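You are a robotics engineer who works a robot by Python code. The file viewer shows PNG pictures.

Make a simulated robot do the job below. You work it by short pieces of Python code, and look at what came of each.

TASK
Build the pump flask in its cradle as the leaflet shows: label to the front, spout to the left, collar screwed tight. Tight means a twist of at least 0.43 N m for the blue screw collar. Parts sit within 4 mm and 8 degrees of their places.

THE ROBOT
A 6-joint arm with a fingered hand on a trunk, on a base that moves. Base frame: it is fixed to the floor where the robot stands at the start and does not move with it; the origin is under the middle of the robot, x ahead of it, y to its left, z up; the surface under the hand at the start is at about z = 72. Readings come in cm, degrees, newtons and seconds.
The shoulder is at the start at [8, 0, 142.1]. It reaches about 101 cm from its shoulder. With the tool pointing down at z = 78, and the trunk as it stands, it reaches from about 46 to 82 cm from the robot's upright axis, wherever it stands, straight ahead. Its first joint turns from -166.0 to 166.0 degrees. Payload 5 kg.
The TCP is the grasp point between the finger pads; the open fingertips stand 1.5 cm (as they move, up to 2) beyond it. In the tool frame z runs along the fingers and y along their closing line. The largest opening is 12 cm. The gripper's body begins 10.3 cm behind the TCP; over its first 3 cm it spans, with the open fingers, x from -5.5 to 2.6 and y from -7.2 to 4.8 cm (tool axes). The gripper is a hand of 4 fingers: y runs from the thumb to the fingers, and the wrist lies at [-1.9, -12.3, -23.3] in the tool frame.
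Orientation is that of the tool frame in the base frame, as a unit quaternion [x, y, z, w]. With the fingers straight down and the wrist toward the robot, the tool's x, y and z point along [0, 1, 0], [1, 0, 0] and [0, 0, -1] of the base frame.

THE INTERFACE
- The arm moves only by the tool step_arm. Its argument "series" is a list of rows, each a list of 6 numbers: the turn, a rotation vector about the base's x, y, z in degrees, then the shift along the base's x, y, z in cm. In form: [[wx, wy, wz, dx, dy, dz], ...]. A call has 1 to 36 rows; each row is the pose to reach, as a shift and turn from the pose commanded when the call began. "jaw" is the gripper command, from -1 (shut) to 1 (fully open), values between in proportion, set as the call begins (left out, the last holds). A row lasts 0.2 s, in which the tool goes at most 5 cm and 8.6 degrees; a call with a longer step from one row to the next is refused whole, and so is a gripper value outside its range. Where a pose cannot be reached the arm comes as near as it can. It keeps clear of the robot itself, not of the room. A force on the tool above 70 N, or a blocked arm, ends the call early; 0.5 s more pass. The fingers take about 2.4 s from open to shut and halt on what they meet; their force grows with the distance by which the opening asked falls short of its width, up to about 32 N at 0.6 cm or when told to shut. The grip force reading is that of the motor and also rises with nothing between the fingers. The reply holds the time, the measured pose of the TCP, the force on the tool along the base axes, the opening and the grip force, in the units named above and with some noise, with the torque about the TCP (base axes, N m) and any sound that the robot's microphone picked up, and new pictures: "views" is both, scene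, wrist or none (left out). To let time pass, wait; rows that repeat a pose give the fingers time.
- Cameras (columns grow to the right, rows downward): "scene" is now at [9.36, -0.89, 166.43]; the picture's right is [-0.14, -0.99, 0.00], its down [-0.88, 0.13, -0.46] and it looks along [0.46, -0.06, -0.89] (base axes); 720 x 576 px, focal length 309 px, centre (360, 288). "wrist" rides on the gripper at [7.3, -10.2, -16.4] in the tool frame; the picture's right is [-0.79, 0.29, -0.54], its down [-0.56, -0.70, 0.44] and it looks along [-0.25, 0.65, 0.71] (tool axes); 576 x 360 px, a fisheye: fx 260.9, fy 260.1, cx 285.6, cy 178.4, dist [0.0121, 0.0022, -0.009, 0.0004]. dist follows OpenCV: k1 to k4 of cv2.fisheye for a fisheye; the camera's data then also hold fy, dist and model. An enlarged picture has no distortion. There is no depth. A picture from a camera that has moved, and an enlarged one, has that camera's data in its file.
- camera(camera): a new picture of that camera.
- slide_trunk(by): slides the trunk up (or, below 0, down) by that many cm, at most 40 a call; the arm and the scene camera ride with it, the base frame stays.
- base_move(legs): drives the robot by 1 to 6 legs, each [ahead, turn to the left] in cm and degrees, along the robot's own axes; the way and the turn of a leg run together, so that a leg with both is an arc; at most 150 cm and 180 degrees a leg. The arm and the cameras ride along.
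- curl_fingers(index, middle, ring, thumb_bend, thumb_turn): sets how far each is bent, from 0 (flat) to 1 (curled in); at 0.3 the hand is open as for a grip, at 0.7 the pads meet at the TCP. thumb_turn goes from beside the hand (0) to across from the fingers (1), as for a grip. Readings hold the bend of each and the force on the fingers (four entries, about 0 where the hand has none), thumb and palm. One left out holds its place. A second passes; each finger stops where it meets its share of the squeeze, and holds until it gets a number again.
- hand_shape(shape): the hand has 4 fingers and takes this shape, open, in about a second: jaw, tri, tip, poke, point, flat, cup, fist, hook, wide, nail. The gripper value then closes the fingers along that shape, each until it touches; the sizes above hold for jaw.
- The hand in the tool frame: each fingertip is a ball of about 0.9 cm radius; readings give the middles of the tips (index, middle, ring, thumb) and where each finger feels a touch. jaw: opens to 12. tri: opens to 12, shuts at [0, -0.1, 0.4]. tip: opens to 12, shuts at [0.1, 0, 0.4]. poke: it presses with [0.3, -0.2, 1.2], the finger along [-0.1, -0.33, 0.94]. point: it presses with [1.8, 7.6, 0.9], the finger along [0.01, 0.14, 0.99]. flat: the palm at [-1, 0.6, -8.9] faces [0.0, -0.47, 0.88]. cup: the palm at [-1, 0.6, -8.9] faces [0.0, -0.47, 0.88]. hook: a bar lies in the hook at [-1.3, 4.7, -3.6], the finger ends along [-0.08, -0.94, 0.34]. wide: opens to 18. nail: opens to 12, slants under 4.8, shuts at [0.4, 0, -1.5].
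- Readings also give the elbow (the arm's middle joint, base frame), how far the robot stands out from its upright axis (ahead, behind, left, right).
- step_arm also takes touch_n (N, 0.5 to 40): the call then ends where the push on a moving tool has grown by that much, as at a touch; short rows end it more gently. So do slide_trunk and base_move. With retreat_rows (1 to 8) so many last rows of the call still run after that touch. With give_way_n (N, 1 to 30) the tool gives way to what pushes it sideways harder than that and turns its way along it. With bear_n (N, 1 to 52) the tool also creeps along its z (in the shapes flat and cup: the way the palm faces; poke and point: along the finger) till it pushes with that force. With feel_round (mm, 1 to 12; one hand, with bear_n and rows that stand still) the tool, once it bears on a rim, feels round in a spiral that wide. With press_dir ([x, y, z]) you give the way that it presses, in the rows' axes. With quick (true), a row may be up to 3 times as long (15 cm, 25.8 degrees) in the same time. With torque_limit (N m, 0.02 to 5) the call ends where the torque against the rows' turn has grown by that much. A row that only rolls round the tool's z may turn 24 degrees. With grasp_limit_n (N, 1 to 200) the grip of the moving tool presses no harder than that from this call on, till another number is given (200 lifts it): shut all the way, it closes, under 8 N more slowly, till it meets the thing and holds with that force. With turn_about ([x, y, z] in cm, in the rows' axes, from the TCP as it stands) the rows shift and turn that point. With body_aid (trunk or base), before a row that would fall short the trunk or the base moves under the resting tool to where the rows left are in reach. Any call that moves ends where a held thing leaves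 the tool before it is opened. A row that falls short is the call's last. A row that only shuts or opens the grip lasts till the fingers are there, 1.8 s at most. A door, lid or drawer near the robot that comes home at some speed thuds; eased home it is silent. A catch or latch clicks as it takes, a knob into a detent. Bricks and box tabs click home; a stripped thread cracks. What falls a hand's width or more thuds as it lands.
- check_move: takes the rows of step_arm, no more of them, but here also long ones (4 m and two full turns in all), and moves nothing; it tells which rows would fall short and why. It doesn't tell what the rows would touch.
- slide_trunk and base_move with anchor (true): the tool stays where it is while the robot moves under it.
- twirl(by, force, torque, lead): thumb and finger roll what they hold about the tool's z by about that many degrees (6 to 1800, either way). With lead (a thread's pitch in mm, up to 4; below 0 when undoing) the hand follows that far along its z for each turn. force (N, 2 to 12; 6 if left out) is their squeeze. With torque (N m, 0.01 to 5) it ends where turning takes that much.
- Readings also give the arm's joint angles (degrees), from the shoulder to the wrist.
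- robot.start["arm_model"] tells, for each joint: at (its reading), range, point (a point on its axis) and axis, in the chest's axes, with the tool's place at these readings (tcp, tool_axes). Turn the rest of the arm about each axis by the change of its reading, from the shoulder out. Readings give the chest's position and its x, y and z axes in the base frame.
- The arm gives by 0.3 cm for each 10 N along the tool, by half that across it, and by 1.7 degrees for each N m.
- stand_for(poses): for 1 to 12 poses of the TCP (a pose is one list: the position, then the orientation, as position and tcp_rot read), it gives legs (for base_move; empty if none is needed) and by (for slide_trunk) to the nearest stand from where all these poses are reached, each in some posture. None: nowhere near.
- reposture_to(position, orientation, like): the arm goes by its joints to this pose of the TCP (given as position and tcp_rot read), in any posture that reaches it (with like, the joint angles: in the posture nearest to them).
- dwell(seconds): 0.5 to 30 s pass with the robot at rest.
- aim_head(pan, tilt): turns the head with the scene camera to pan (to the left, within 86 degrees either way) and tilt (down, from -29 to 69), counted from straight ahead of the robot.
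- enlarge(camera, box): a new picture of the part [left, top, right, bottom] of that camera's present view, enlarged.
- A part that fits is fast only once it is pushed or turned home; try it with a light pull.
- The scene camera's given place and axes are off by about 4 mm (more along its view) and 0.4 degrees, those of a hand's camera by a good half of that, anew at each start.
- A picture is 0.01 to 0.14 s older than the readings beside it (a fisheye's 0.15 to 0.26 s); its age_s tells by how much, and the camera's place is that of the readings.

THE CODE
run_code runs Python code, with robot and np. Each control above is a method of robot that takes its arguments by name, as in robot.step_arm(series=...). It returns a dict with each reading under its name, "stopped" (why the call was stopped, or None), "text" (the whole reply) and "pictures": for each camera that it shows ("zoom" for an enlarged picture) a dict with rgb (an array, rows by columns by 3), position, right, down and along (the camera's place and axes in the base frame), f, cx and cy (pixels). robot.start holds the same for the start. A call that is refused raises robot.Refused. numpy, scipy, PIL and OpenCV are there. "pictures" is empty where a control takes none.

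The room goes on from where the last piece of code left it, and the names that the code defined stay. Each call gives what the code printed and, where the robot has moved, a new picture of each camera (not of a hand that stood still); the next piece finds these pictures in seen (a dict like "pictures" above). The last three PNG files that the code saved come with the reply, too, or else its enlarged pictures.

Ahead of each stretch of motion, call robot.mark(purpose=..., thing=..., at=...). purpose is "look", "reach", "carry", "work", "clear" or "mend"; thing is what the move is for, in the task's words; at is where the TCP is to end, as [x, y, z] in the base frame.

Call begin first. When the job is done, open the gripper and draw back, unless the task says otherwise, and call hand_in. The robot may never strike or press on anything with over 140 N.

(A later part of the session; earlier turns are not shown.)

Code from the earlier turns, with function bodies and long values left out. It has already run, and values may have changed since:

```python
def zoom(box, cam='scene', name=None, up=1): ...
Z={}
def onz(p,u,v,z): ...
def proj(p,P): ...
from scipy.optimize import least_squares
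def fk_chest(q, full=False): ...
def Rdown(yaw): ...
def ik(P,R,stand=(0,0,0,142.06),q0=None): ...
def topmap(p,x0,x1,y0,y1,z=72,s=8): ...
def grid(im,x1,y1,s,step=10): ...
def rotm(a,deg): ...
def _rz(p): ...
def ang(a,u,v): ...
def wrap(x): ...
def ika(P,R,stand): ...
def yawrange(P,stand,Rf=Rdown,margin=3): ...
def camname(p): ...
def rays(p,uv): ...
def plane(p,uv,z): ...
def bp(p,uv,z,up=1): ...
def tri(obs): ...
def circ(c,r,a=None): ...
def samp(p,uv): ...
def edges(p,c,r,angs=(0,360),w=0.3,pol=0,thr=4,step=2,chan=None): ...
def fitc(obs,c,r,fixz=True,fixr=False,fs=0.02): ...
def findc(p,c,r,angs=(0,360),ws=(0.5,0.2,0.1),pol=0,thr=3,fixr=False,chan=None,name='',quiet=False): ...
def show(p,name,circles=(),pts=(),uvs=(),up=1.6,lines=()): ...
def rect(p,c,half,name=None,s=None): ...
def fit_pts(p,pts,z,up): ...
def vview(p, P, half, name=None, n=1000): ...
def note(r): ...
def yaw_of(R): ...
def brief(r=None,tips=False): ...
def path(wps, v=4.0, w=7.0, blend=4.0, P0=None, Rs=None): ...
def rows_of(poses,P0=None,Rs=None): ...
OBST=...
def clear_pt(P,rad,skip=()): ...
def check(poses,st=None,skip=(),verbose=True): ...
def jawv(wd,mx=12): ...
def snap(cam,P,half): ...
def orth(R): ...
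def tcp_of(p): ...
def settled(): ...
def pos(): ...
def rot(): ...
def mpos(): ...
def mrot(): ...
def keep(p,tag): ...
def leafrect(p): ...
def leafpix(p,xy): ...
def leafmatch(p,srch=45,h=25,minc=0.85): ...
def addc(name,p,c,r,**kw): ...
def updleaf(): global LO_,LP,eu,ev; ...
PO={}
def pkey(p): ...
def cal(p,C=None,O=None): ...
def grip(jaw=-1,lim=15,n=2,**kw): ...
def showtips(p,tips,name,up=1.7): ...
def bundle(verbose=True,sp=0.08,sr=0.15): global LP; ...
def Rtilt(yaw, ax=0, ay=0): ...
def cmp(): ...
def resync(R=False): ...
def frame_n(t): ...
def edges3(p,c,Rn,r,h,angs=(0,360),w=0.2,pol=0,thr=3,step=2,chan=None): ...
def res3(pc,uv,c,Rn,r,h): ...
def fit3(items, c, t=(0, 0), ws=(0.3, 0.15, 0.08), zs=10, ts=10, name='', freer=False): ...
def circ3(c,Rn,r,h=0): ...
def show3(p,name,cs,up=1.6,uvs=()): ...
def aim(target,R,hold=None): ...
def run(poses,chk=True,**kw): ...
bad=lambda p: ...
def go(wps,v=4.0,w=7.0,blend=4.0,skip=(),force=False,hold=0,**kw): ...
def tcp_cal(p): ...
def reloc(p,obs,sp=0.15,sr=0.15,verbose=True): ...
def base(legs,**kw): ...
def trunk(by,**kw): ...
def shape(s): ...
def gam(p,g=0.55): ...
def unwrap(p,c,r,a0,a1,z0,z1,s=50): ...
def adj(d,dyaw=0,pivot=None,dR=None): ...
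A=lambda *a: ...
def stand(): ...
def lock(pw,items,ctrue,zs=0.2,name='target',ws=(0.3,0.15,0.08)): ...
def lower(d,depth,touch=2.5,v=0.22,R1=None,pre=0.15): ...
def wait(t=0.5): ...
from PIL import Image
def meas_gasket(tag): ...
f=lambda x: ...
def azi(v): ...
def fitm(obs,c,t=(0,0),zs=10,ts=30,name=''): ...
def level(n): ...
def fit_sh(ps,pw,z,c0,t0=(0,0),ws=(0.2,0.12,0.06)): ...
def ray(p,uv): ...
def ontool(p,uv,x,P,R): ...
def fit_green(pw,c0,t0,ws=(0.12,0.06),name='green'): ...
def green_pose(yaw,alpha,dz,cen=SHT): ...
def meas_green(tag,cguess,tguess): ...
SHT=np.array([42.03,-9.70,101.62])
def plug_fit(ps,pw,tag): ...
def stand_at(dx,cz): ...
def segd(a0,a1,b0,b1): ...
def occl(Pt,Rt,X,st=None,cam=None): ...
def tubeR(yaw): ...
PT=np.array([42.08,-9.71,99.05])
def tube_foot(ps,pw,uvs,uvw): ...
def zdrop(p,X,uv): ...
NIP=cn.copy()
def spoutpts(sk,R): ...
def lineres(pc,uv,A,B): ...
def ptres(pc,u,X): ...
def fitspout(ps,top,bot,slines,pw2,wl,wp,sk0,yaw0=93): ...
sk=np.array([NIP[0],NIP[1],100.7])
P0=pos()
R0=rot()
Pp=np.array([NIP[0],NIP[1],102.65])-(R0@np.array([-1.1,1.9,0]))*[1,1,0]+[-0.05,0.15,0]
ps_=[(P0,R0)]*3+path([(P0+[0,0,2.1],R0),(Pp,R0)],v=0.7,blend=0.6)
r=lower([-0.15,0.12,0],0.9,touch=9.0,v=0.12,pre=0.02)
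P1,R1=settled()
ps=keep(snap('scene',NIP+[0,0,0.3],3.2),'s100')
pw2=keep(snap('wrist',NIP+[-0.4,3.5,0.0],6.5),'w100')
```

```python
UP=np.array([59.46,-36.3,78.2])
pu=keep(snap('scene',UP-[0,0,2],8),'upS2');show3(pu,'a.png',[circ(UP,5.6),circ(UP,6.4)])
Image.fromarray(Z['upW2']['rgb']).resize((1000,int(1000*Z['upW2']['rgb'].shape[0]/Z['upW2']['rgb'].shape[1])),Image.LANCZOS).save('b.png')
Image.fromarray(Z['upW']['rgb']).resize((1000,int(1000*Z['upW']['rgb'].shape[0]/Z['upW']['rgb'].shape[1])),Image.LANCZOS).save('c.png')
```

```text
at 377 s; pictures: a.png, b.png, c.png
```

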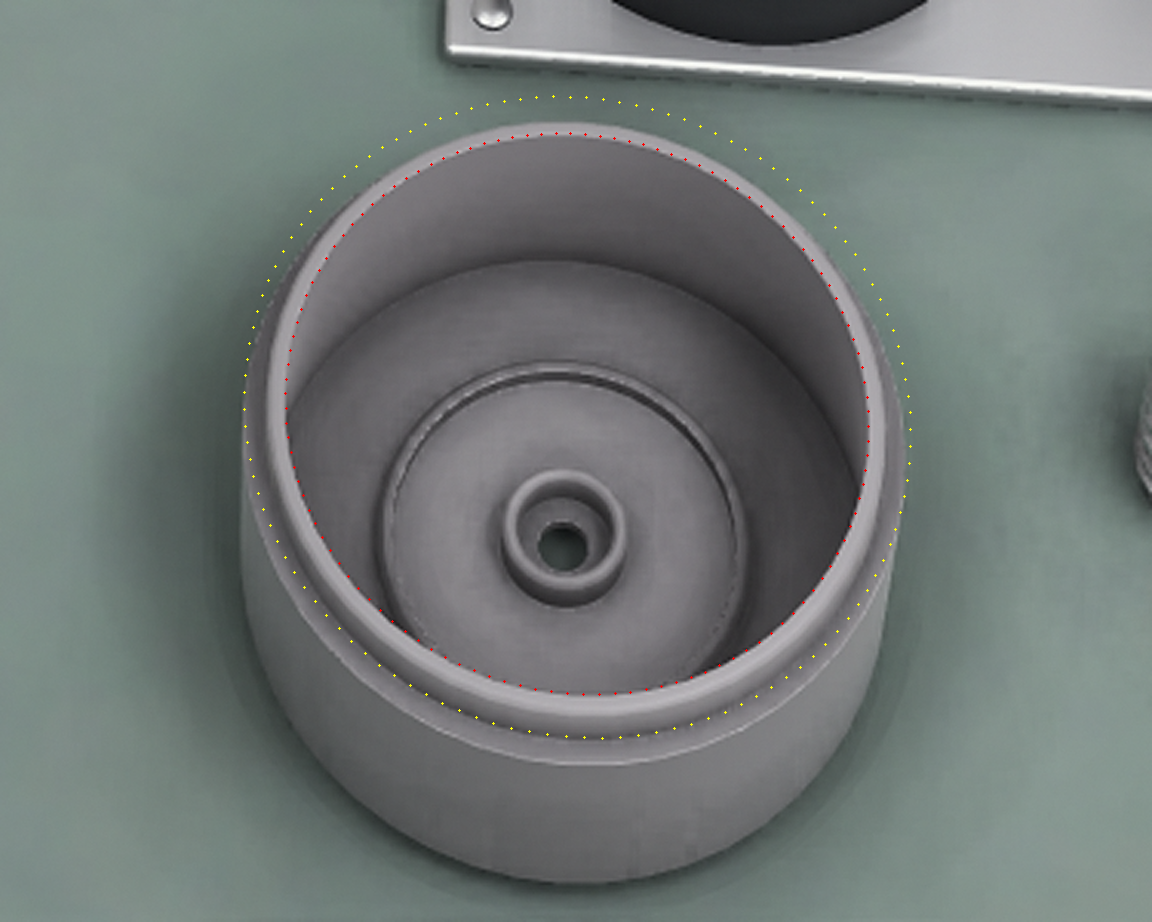

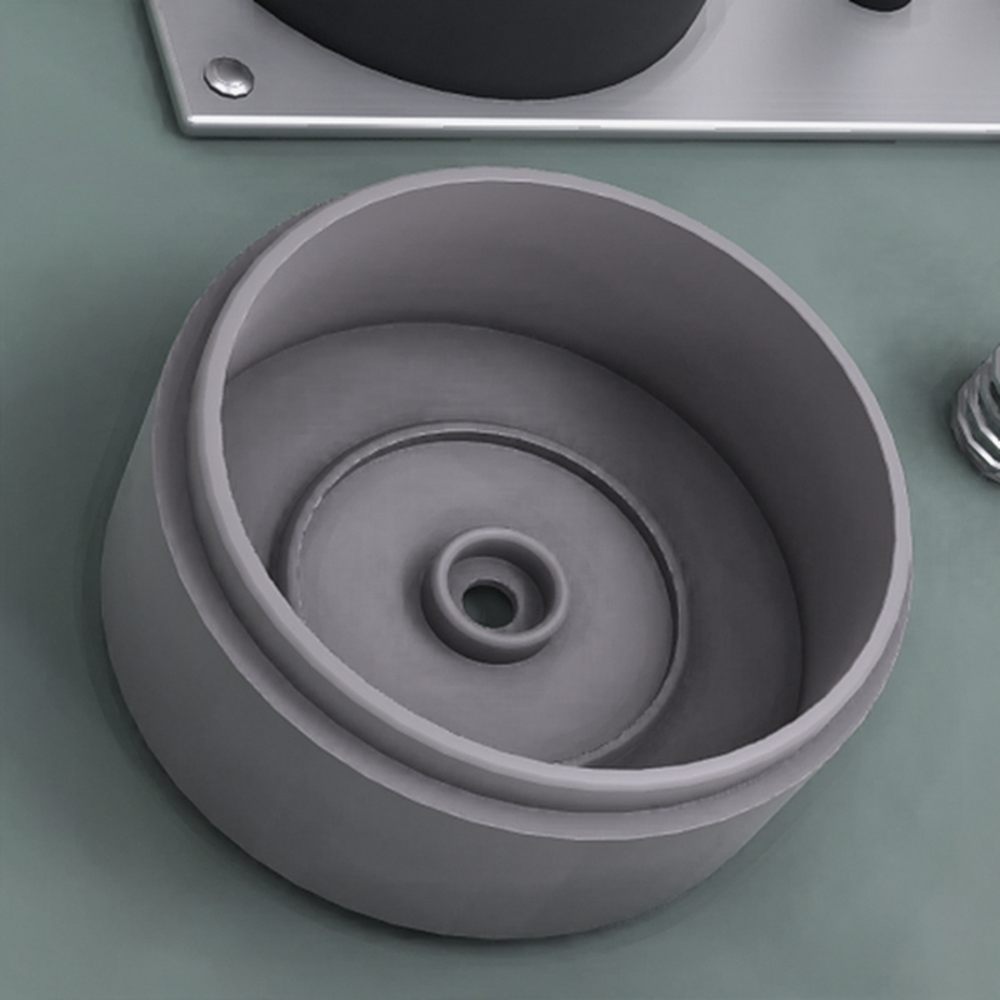

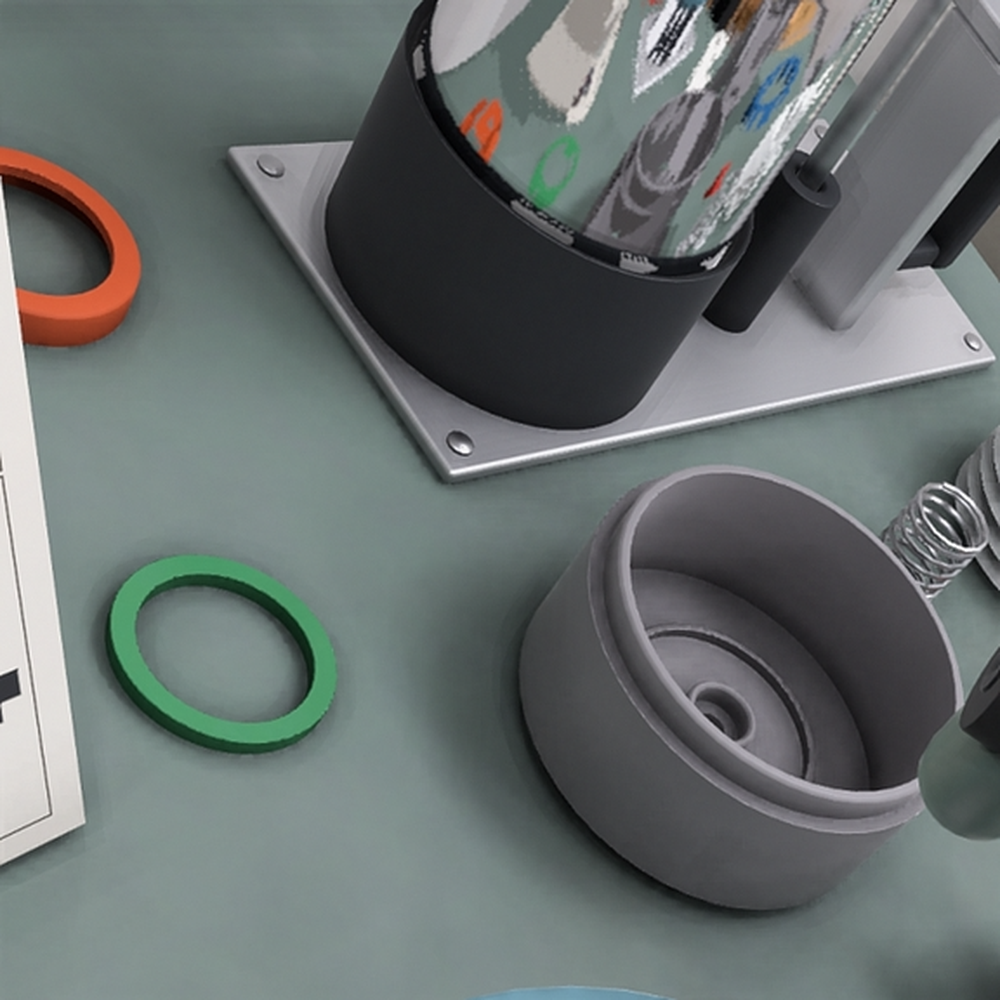

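```python
for n,k in zip('abc',['leafS3','leafS4','leafS5']):
    im=Image.fromarray(Z[k]['rgb']);im.resize((int(im.width*1.7),int(im.height*1.7)),Image.LANCZOS).save(n+'.png')
```

```text
at 377 s; pictures: a.png, b.png, c.png
```

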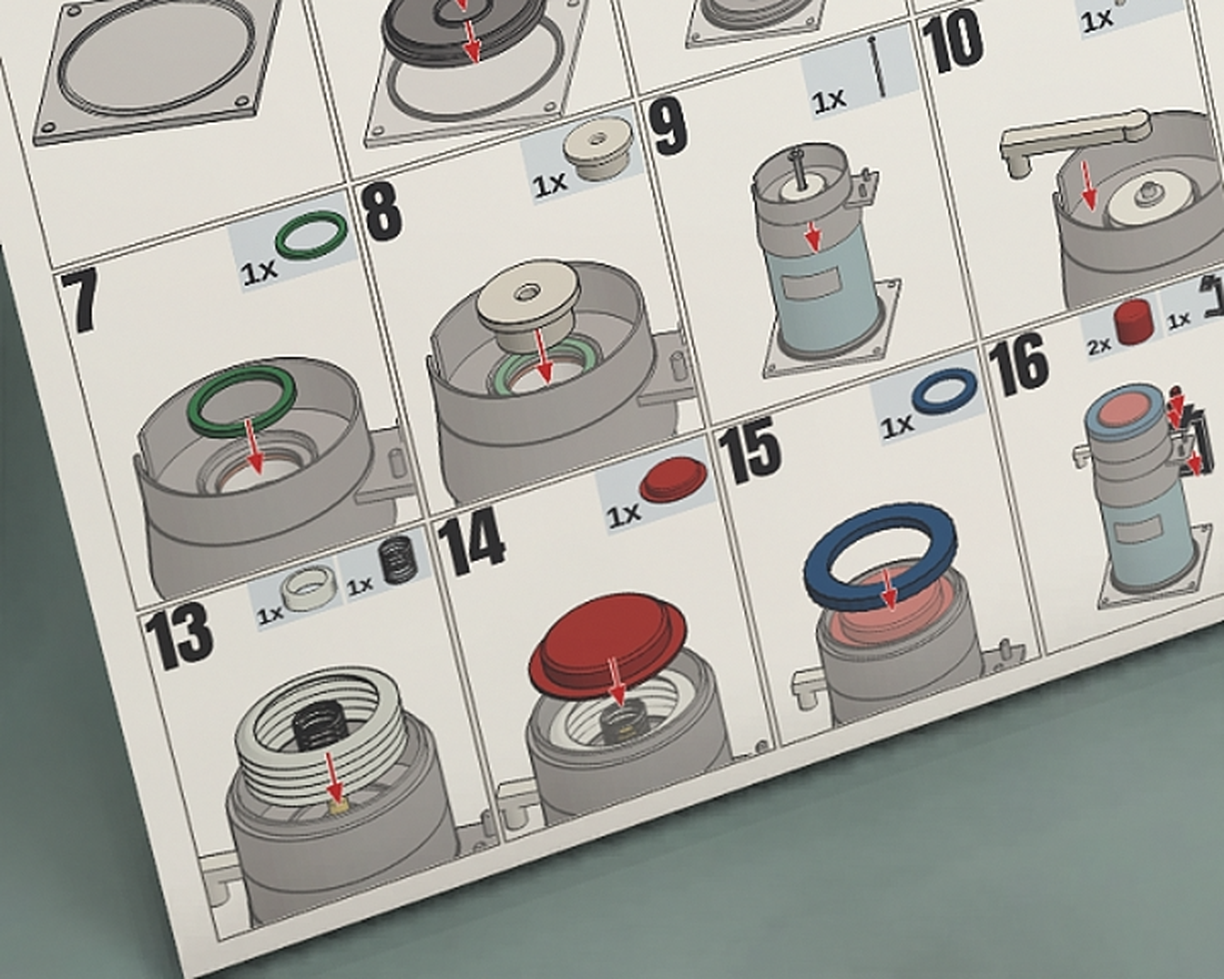

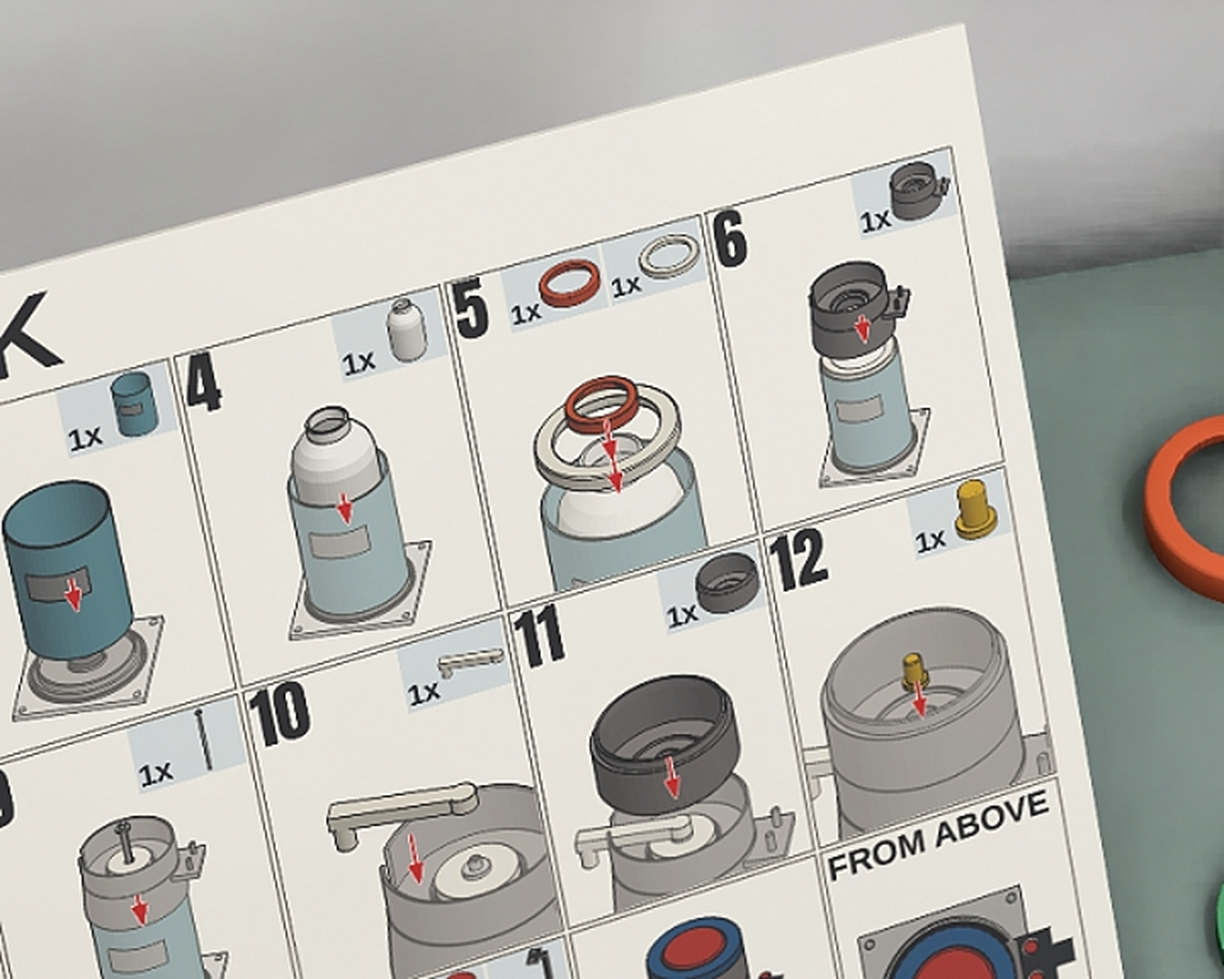

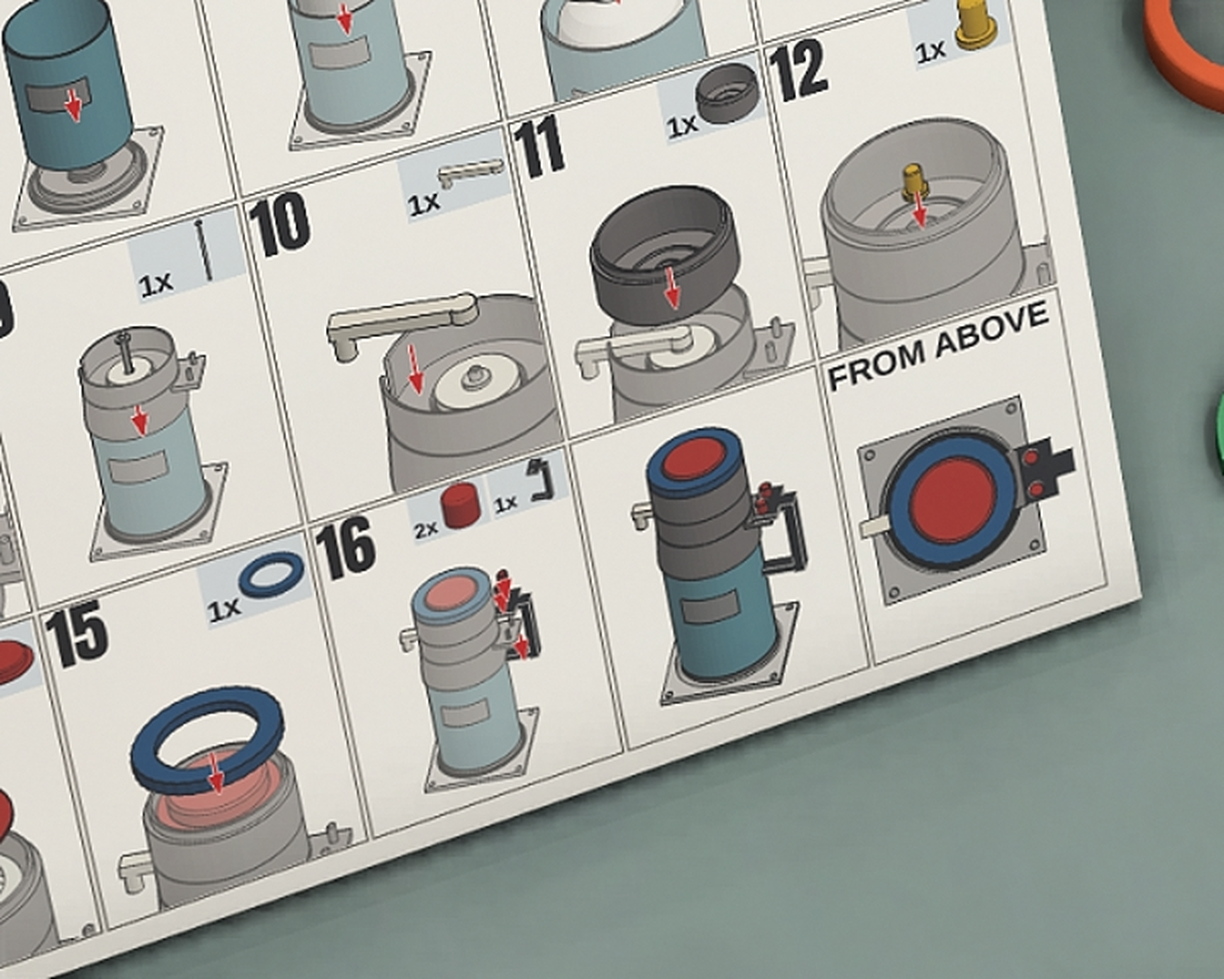

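```python
PO.clear()
def fitfree(obs,c,r0,name='',fixxy=False):
    ob=[(cal(p),np.array(uv,float)/s) for p,s,uv in obs]
    def f(x):
        cc=np.r_[c[:2],x[2]] if fixxy else x[:3]
        return np.r_[np.concatenate([res3(pc,uv,cc,np.eye(3),x[3],0) for pc,uv in ob]),(x[:2]-c[:2])*1e-4]
    s=least_squares(f,np.r_[c,r0],loss='soft_l1',f_scale=0.04);print(name,'c',s.x[:3].round(2),'r',s.x[3].round(2),'rms',f(s.x).std().round(3));return s.x
pS,pW,pW1=Z['upS2'],Z['upW2'],Z['upW'];sW=1000/pW['rgb'].shape[1];sW1=1000/pW1['rgb'].shape[1]
x=fitfree([(pS,1.6,[(560,134),(700,165),(810,255),(869,420),(820,590),(700,673),(590,695),(450,657),(330,550),(286,400),(330,255),(430,165)]),
 (pW,sW,[(490,181),(650,222),(800,335),(898,530),(860,665),(750,748),(620,770),(450,728),(300,610),(221,420),(260,280),(370,198)])],UP,5.6,'top inner')
UP=x[:3].copy()
fitfree([(pS,1.6,[(560,122),(885,420),(590,716),(268,400)]),(pW,sW,[(490,167),(913,540),(620,790),(200,420)])],UP,5.9,'top outer',True)
fitfree([(pS,1.6,[(600,765),(450,731),(320,630),(245,440),(750,722),(860,610),(905,450)]),(pW,sW,[(630,838),(450,797),(280,690),(180,550),(153,430),(790,790)])],UP-[0,0,0.8],6.3,'step',True)
fitfree([(pS,1.6,[(580,884),(430,846),(300,730),(250,620),(720,848),(840,730)]),(pW,sW,[(500,938),(330,895),(190,790),(110,650),(650,910),(750,845)])],UP-[0,0,5.5],6.3,'bottom',True)
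fitfree([(pS,1.6,[(555,260),(420,290),(310,385),(700,298),(810,400),(855,490)]),(pW,sW,[(420,321),(280,352),(600,365),(740,490),(803,660)])],UP-[0,0,5],5.6,'floor',True)
fitfree([(pS,1.6,[(556,361),(440,402),(380,530),(680,408),(748,540),(715,665)]),(pW,sW,[(450,421),(320,470),(280,570),(600,480),(690,630)])],UP-[0,0,4.7],3.6,'rib outer',True)
fitfree([(pS,1.6,[(565,469),(504,528),(567,591),(627,530)]),(pW,sW,[(495,528),(431,578),(510,646),(570,595)])],UP-[0,0,4],1.25,'cup outer',True)
fitfree([(pS,1.6,[(565,483),(518,528),(567,576),(613,530)]),(pW,sW,[(495,541),(446,582),(508,633),(556,594)])],UP-[0,0,4],0.95,'cup inner',True)
fitfree([(pS,1.6,[(562,521),(537,547),(563,572),(588,547)]),(pW,sW,[(488,580),(463,600),(492,627),(518,605)])],UP-[0,0,5],0.5,'hole',True)
```

```text
top inner c [ 59.44 -36.32  78.18] r 5.62 rms 0.12
top outer c [ 59.44 -36.32  78.07] r 5.93 rms 0.037
step c [ 59.44 -36.32  77.36] r 6.39 rms 0.071
bottom c [ 59.44 -36.32  72.73] r 6.47 rms 0.066
floor c [ 59.44 -36.32  72.57] r 6.05 rms 0.057
rib outer c [ 59.44 -36.32  72.9 ] r 3.69 rms 0.081
cup outer c [ 59.44 -36.32  73.35] r 1.23 rms 0.029
cup inner c [ 59.44 -36.32  73.35] r 0.96 rms 0.034
hole c [ 59.44 -36.32  72.65] r 0.5 rms 0.039
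at 377 s; pictures: none, as the robot has not moved
```

```python
UP=np.array([59.44,-36.32,78.15])
resync();P0=pos();R0=rot()
Ru=Rtilt(-22,0,0);Pu=np.array([UP[0],UP[1],75.6])-Ru@np.array([-0.7,0,0]);print(Pu)
OBST['spout']=('cyl',41.5,-2,2.5,100.7)
robot.mark(purpose='clear',thing='spout',at=[float(P0[0]),float(P0[1]),106.0])
robot.mark(purpose='reach',thing='upper housing',at=Pu.round(2).tolist())
r=go([(P0+[0,0,6.5],R0),(np.array([50,-24,106]),Rtilt(-10,1,0)),(Pu+[0,0,16],Ru),(Pu+[0,0,8],Ru)],v=3.8,blend=4,skip=('upper',),jaw=1)
shape('wide')
ps=keep(snap('scene',NIP+[0,2,0],8.5),'s101');pw=keep(snap('wrist',UP-[0,0,2],10),'w101')
show3(ps,'a.png',[circ(SHT,6.33),circ(PT,3.0),spoutpts(sk,rotm([0,0,1],94.7)),circ(sk,0.98)]);show3(pw,'b.png',[circ(UP,5.6),circ(UP-[0,0,0.8],6.39)])
```

```text
[ 59.70222462 -35.6709713   75.6       ]
n 17 joint margin (np.float64(16.5), 0, [-26.0, 1.0, 0.0, 114.0, -24.0, -86.0, 37.0]) arm clear (np.float64(6.3), 16, 'cam', 'bracket') open-finger clear (np.float64(0.9), 0, 'stack')
t380.6 p[59.84, -35.57, 83.34] yaw-21.6 zax[0. 0.] F[-0.4, -0.1, 0.3] T[-0.02, -0.03, 0.0] w11.85 gf0.1 ff[0.0, 0.1, 0.1, 0.1, 0.0, 0.1] stop=None
   > joints allow a turn about the tool's z of: [50.0, -70.0]
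t381.5 p[59.82, -35.54, 83.38] yaw-21.6 zax[ 0.2 -0. ] F[-0.1, 0.3, 0.5] T[-0.04, -0.01, 0.02] w17.81 gf0.0 ff[0.0, 0.0, 0.0, 0.0, 0.1, 0.0] stop=None
   tips [[0.83, 9.81, -1.86], [-1.43, 9.85, -1.85], [-3.61, 9.2, -1.78], [-0.17, -9.95, -1.75]] bend [0.14, 0.16, 0.17, 0.0, 1.0]
at 382 s; pictures: scene, wrist, a.png, b.png
```

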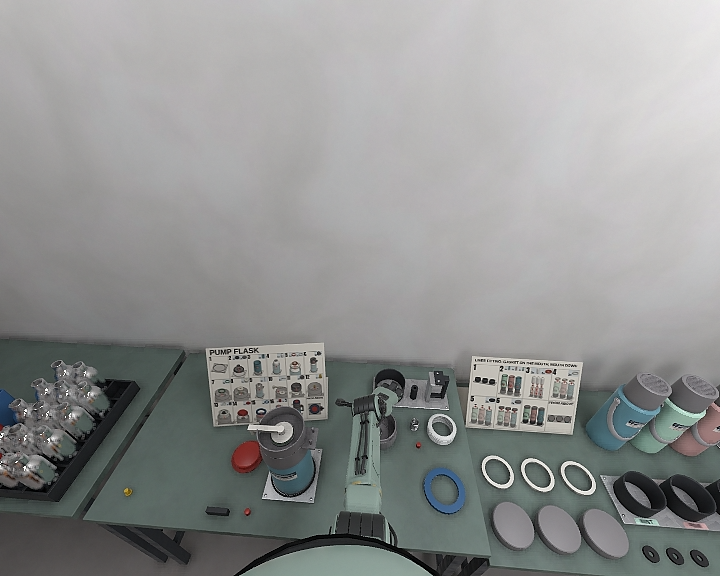

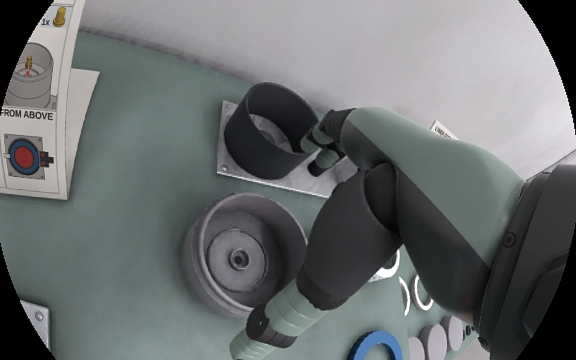

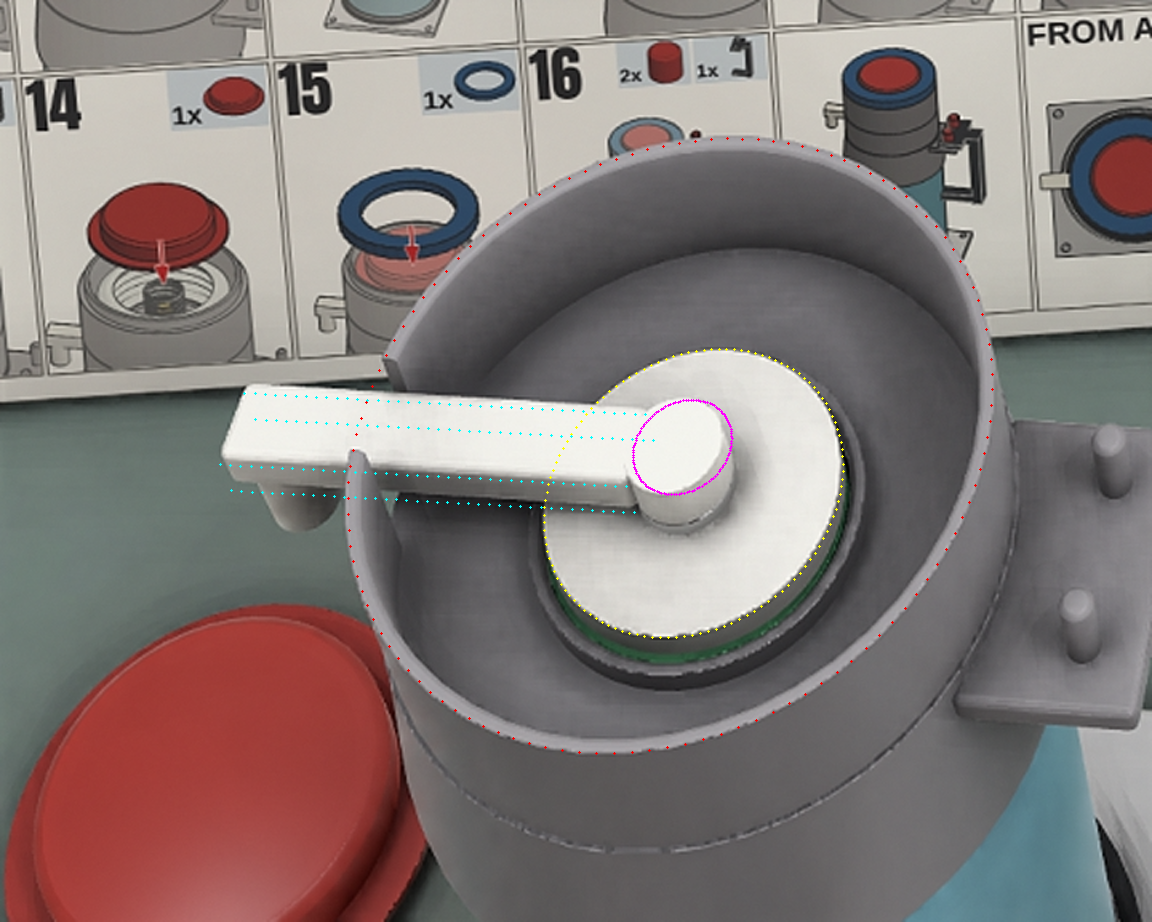

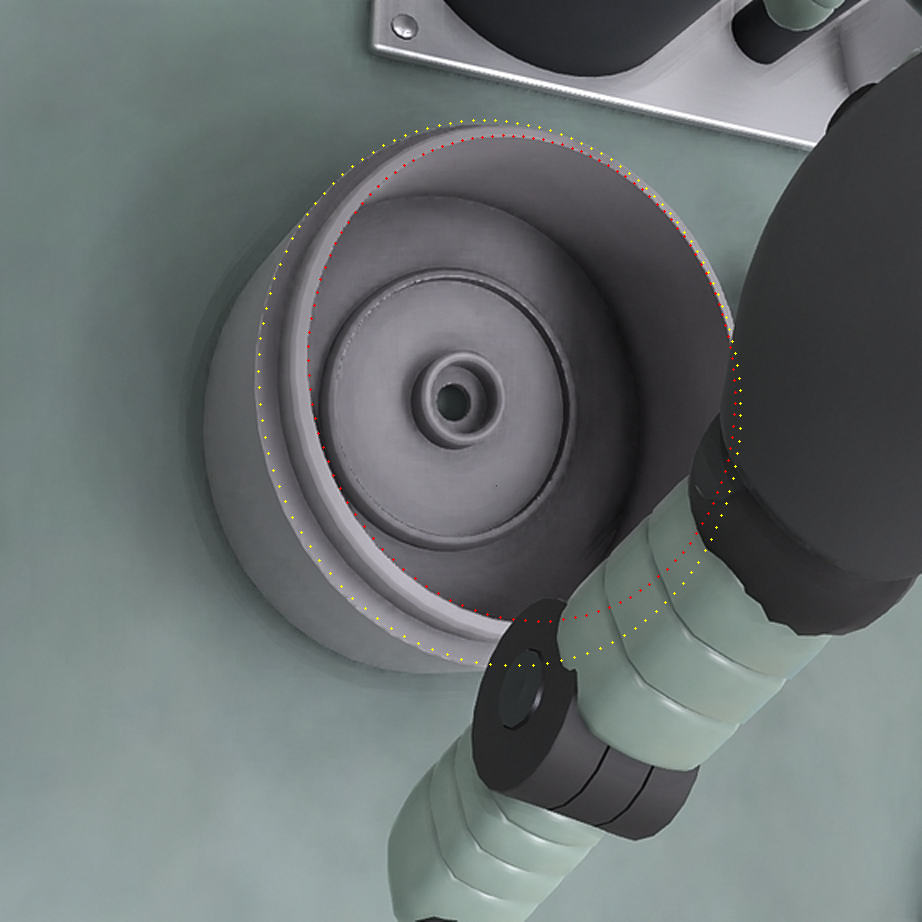

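```python
resync()
r=go([(Pu,Ru)],v=2.0,skip=('upper',),jaw=jawv(15.2,18),hold=1)
print(settled()[0])
r=grip(-1,20,2)
pw=keep(snap('wrist',UP-[0,0,2],10),'w102');show3(pw,'b.png',[circ(UP,5.6),circ(UP-[0,0,0.8],6.39)])
```

```text
n 6 joint margin (np.float64(16.4), 5, [12.0, 32.0, 0.0, 18.0, -39.0, -25.0, 61.0]) arm clear (np.float64(6.1), 0, 'cam', 'bracket') open-finger clear (np.float64(3.7), 5, 'liner')
Traceback (most recent call last):
  File "code197", line 2, in <module>
    r=go([(Pu,Ru)],v=2.0,skip=('upper',),jaw=jawv(15.2,18),hold=1)
  File "code40", line 5, in go
    r=run(ps+[ps[-1]]*hold,**kw);brief(r);return r
  File "code37", line 14, in run
    if 'every row is in reach' not in c['text']: raise RuntimeError(c['text'])
                                                 ^^^^^^^^^^^^^^^^^^^^^^^^^^^^^
RuntimeError: would fall short: row 6 (row 6: the arm is stretched; short by 0.3 cm and 0.0 degrees; the last pose is in reach with the trunk moved by -10.0 cm; with body_aid the robot looks for a place from which the rows are in reach)
fingertips at the last pose, as now bent (base frame): [[69.4, -38.5, 77.2], [68.6, -40.5, 77.2], [67.3, -42.4, 77.2], [50.7, -32.0, 77.3]]
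at 382 s; pictures: scene, wrist
```

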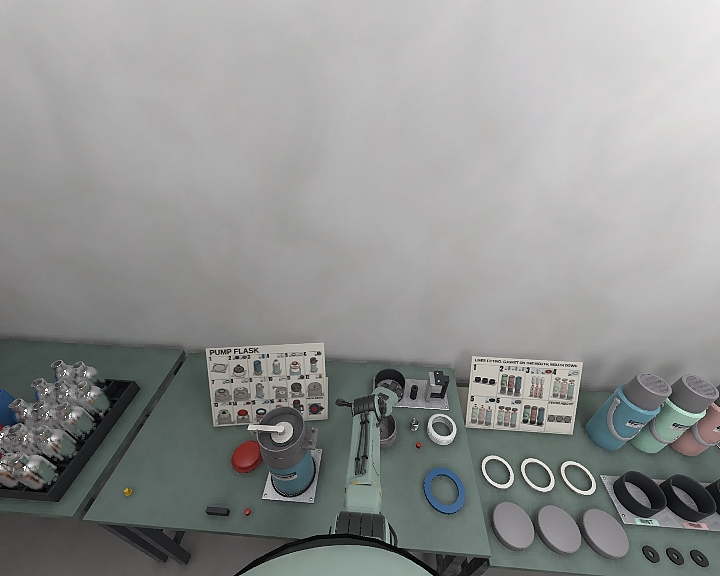

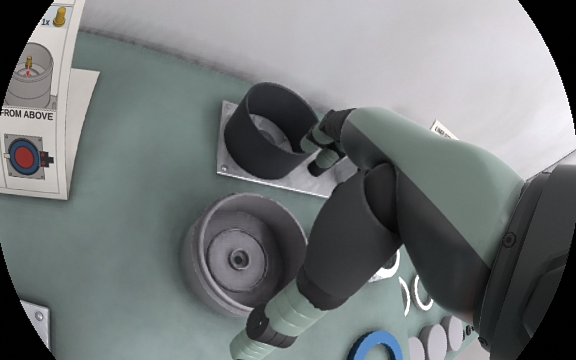

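```python
trunk(-4)
r=go([(Pu,Ru)],v=1.5,skip=('upper',),jaw=jawv(15.0,18),hold=1)
print(settled()[0])
r=grip(-1,20,2)
pw=keep(snap('wrist',UP-[0,0,2],10),'w102');show3(pw,'b.png',[circ(UP,5.6),circ(UP-[0,0,0.8],6.39)])
```

```text
t382.6 p[59.8, -35.54, 79.41] yaw-21.6 zax[ 0.2 -0. ] F[0.7, -0.3, 0.1] T[-0.02, 0.03, 0.02] w17.96 gf0.1 ff[0.0, 0.1, 0.0, 0.1, 0.1, 0.1] stop=None
chest [-8.66, -37.89, 152.02]
n 5 joint margin (np.float64(34.1), 0, [12.0, 19.0, 0.0, 57.0, -22.0, -47.0, 39.0]) arm clear (np.float64(6.1), 0, 'cam', 'bracket') open-finger clear (np.float64(3.7), 3, 'liner')
t384.2 p[59.9, -35.49, 75.41] yaw-22.0 zax[ 0.1 -0.1] F[0.1, -1.2, 0.2] T[0.0, -0.01, -0.01] w14.94 gf0.1 ff[0.1, 0.1, 0.0, 0.1, 0.1, 0.0] stop=None
   > joints allow a turn about the tool's z of: [30.0, -60.0]
[ 59.55338112 -35.71619847  75.37842207]
t385.9 p[59.86, -35.47, 75.45] yaw-22.0 zax[ 0.1 -0.1] F[-0.7, 0.5, 1.5] T[0.01, 0.03, 0.03] w12.95 gf19.9 ff[9.3, 5.7, 0.0, 0.0, 15.3, 0.1] stop=None
   tips [[0.78, 7.24, 0.13], [-1.38, 6.95, 0.35], [-3.62, 6.74, 0.01], [0.08, -7.12, -0.03]] bend [0.3, 0.3, 0.31, 0.37, 0.97]
   > mean force: [0.05, -0.22, 0.55]
   > touch: [[0.81, 6.26, -1.87], [-1.28, 6.26, 0.35], -, [-0.01, -6.27, -0.8]]
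   > joints allow a turn about the tool's z of: [30.0, -60.0]
at 386 s; pictures: scene, wrist, b.png
```

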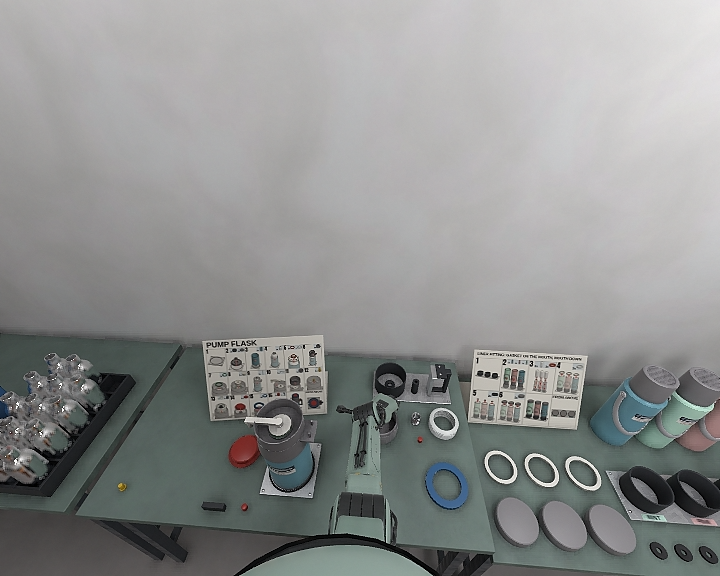

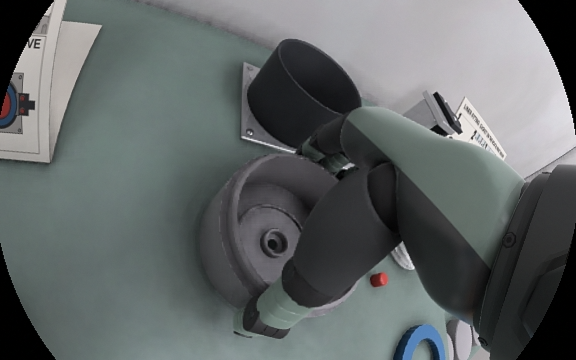

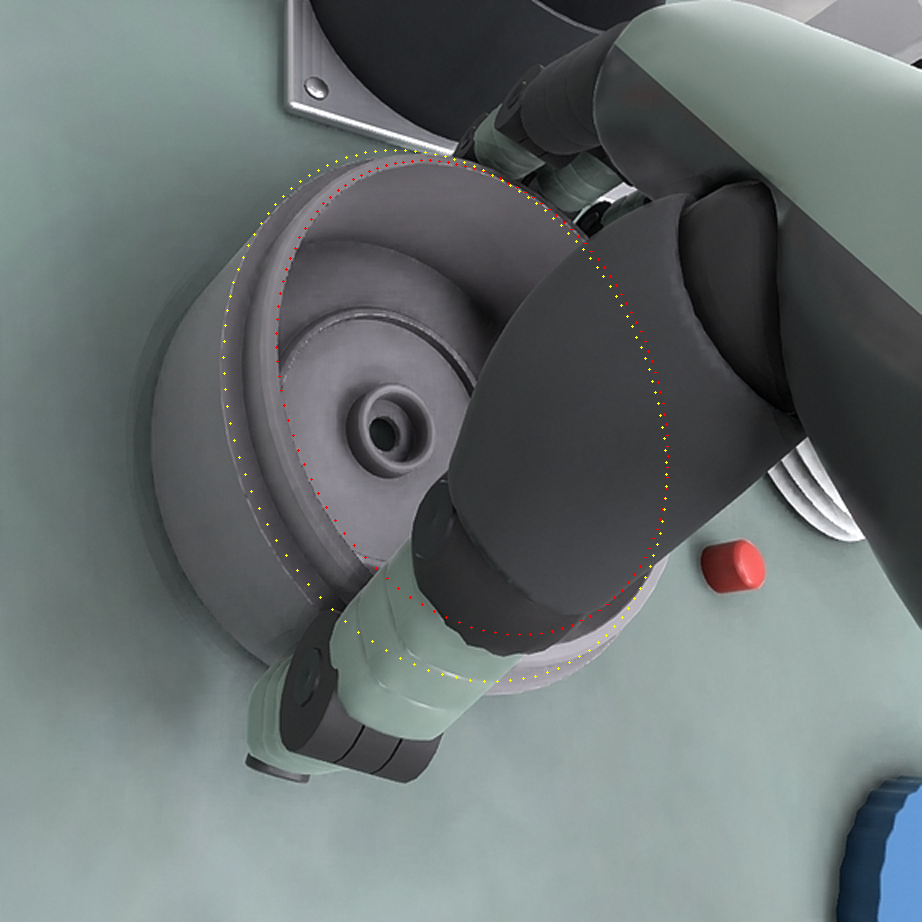

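```python
robot.mark(purpose='carry',thing='upper housing',at=[42.3,-9.0,104.4])
resync();P0,R0=settled()
def fitup(pw,c,t=(0,0),zs=0.3,name='upper'):
    return fit3([(pw,5.62,0,(20,175),1),(pw,6.39,-0.8,(95,150),-1),(pw,0.96,-4.75,(0,360),1),(pw,0.5,-5.5,(-60,60),1)],c,t,ws=(0.3,0.15,0.08),zs=zs,name=name)
c0,Rn0,E=fitup(Z['w102'],UP)
r=go([(pos()+[0,0,1.5],rot())],v=0.5,skip=('upper',),hold=3)
P1,R1=settled();print(P0,P1)
pw=keep(snap('wrist',UP-[0,0,0.5],10),'w103')
c1,Rn1,E=fitup(pw,c0+P1-P0);show3(pw,'b.png',[circ3(c1,Rn1,5.62,0),circ3(c1,Rn1,6.39,-0.8),circ3(c1,Rn1,6.39,-5.5)],uvs=E)
print('hold',R0.T@(c0-P0),R1.T@(c1-P1))
```

```text
upper c [ 59.086 -36.203  78.47 ] tilt(rx,ry) [-0.68 -0.94] dr 0.0 n 297 [56, 20, 180, 60] rms 0.015
n 5 joint margin (np.float64(35.4), 4, [12.0, 20.0, 0.0, 51.0, -3.0, -34.0, 5.0]) arm clear (np.float64(6.1), 4, 'cam', 'bracket') open-finger clear (np.float64(4.0), 1, 'liner')
t387.7 p[59.82, -35.62, 76.98] yaw-22.0 zax[ 0.1 -0.1] F[0.3, -0.1, -0.5] T[0.02, -0.02, 0.0] w12.92 gf19.9 ff[12.1, 7.7, 0.1, 0.0, 20.4, 0.0] stop=None
   > mean force: [0.12, 0.18, -0.81]
   > touch: [[0.82, 6.23, -1.89], [-1.27, 6.33, 0.52], -, [0.01, -6.29, -0.92]]
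   > joints allow a turn about the tool's z of: [40.0, -60.0]
[ 59.47169349 -35.67548728  75.58685005] [ 59.6711866  -35.58380605  76.95810096]
upper c [ 59.45  -36.204  79.786] tilt(rx,ry) [-0.46 -1.15] dr -0.0 n 291 [51, 18, 180, 60] rms 0.016
hold [-0.64417607 -0.16091595 -2.8810688 ] [-0.65980101  0.03325803 -2.82710893]
at 388 s; pictures: scene, wrist, b.png
```

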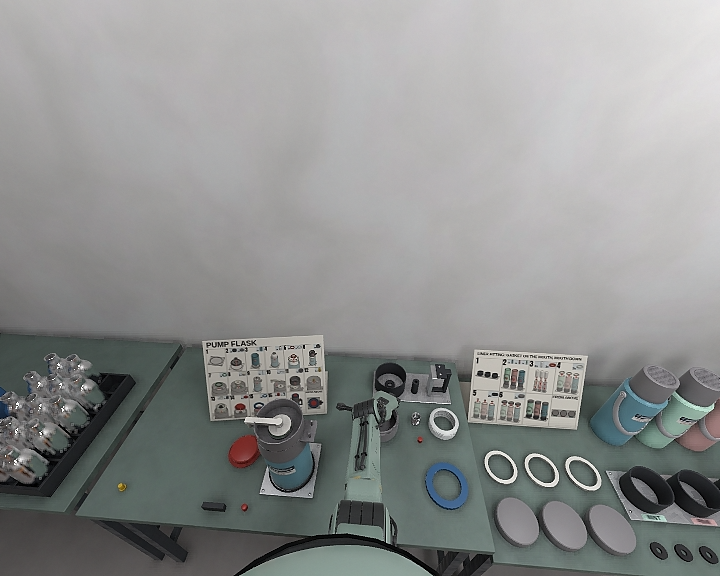

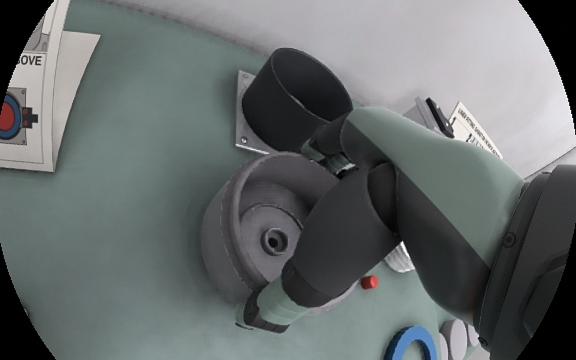

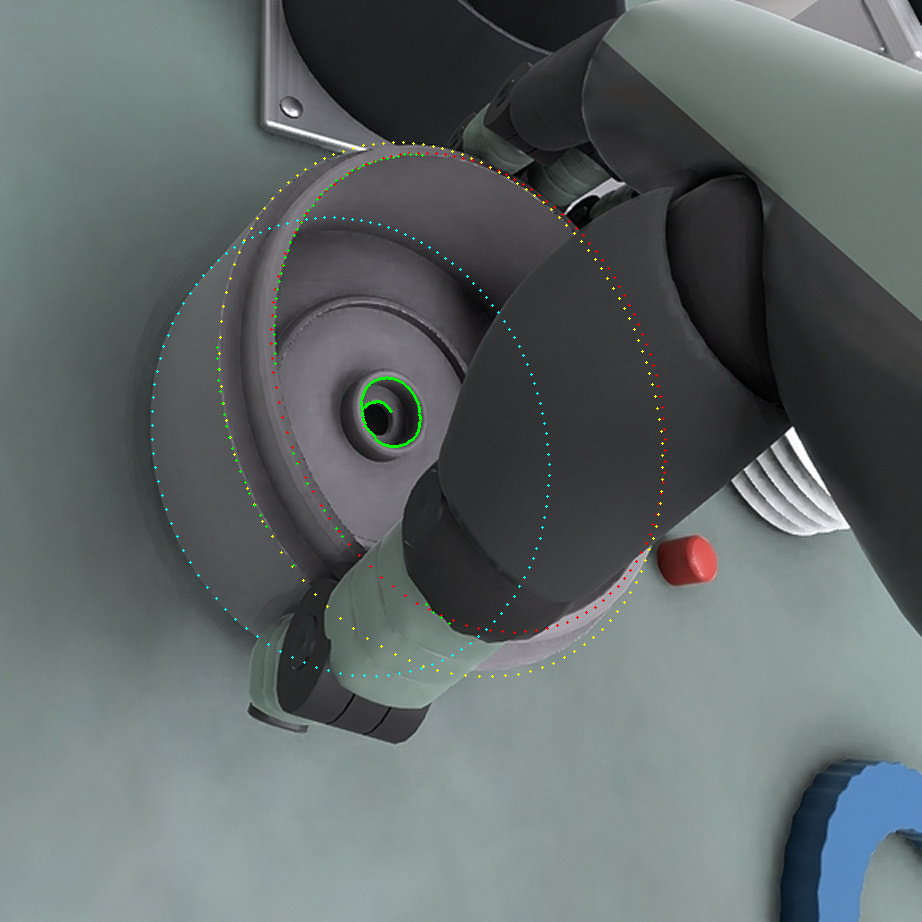

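```python
trunk(4)
HU=np.array([-0.66,0.03,-2.75]);Ru=rot()
Pg=SHT+[0,0,6.15+0.9]-Ru@HU;print(Pg, occl(Pg,Ru,SHT+[0,-6,0]))
r=go([(np.array([57,-32,100]),Ru),(np.array([50,-21,109.5]),Ru),(Pg+[0,0,2.5],Ru),(Pg,Ru)],v=3.6,blend=4,skip=('upper',),hold=3)
P1,R1=settled();print(P1)
ps=keep(snap('scene',SHT+[0,0,2],9.5),'s104');pw=keep(snap('wrist',SHT+[0,0,3],11),'w104')
c1=P1+R1@HU
for p,n in ((ps,'a.png'),(pw,'b.png')): show3(p,n,[circ(SHT,6.33),circ(c1,5.62),circ(c1-[0,0,5.5],6.39),circ(c1-[0,0,0.8],6.39)])
```

```text
t388.8 p[59.89, -35.68, 81.02] yaw-22.0 zax[ 0.1 -0.1] F[-0.3, 0.1, -0.8] T[0.01, 0.02, 0.01] w12.93 gf20.8 ff[11.5, 8.5, 0.1, 0.1, 20.1, 0.0] stop=None
   > touch: [[0.77, 6.1, -1.88], [-1.4, 6.27, 0.48], -, [-0.12, -6.36, -0.9]]
chest [-8.65, -38.07, 155.94]
[ 42.24956117  -9.08565395 105.91802401] ([np.float64(16.2), np.float64(11.4), np.float64(9.8)], np.float64(25.4))
n 17 joint margin (np.float64(22.0), 14, [-27.0, 12.0, 0.0, 111.0, -24.0, -93.0, 35.0]) arm clear (np.float64(5.5), 1, 'cam', 'bracket') open-finger clear (np.float64(2.8), 16, 'stack')
t392.9 p[42.53, -8.91, 105.92] yaw-22.3 zax[-0.2  0.4] F[-0.9, -0.3, 0.1] T[-0.01, 0.01, -0.03] w12.9 gf20.4 ff[10.4, 8.0, 0.0, 0.0, 18.6, 0.0] stop=None
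   > mean force: [0.18, -0.14, -1.13]
   > touch: [[0.8, 6.04, -1.87], [-1.39, 6.33, 0.55], -, [-0.12, -6.32, -1.02]]
   > joints allow a turn about the tool's z of: [30.0, -140.0]
[ 42.34722204  -8.94334537 105.92890732]
at 393 s; pictures: scene, wrist, a.png, b.png
```

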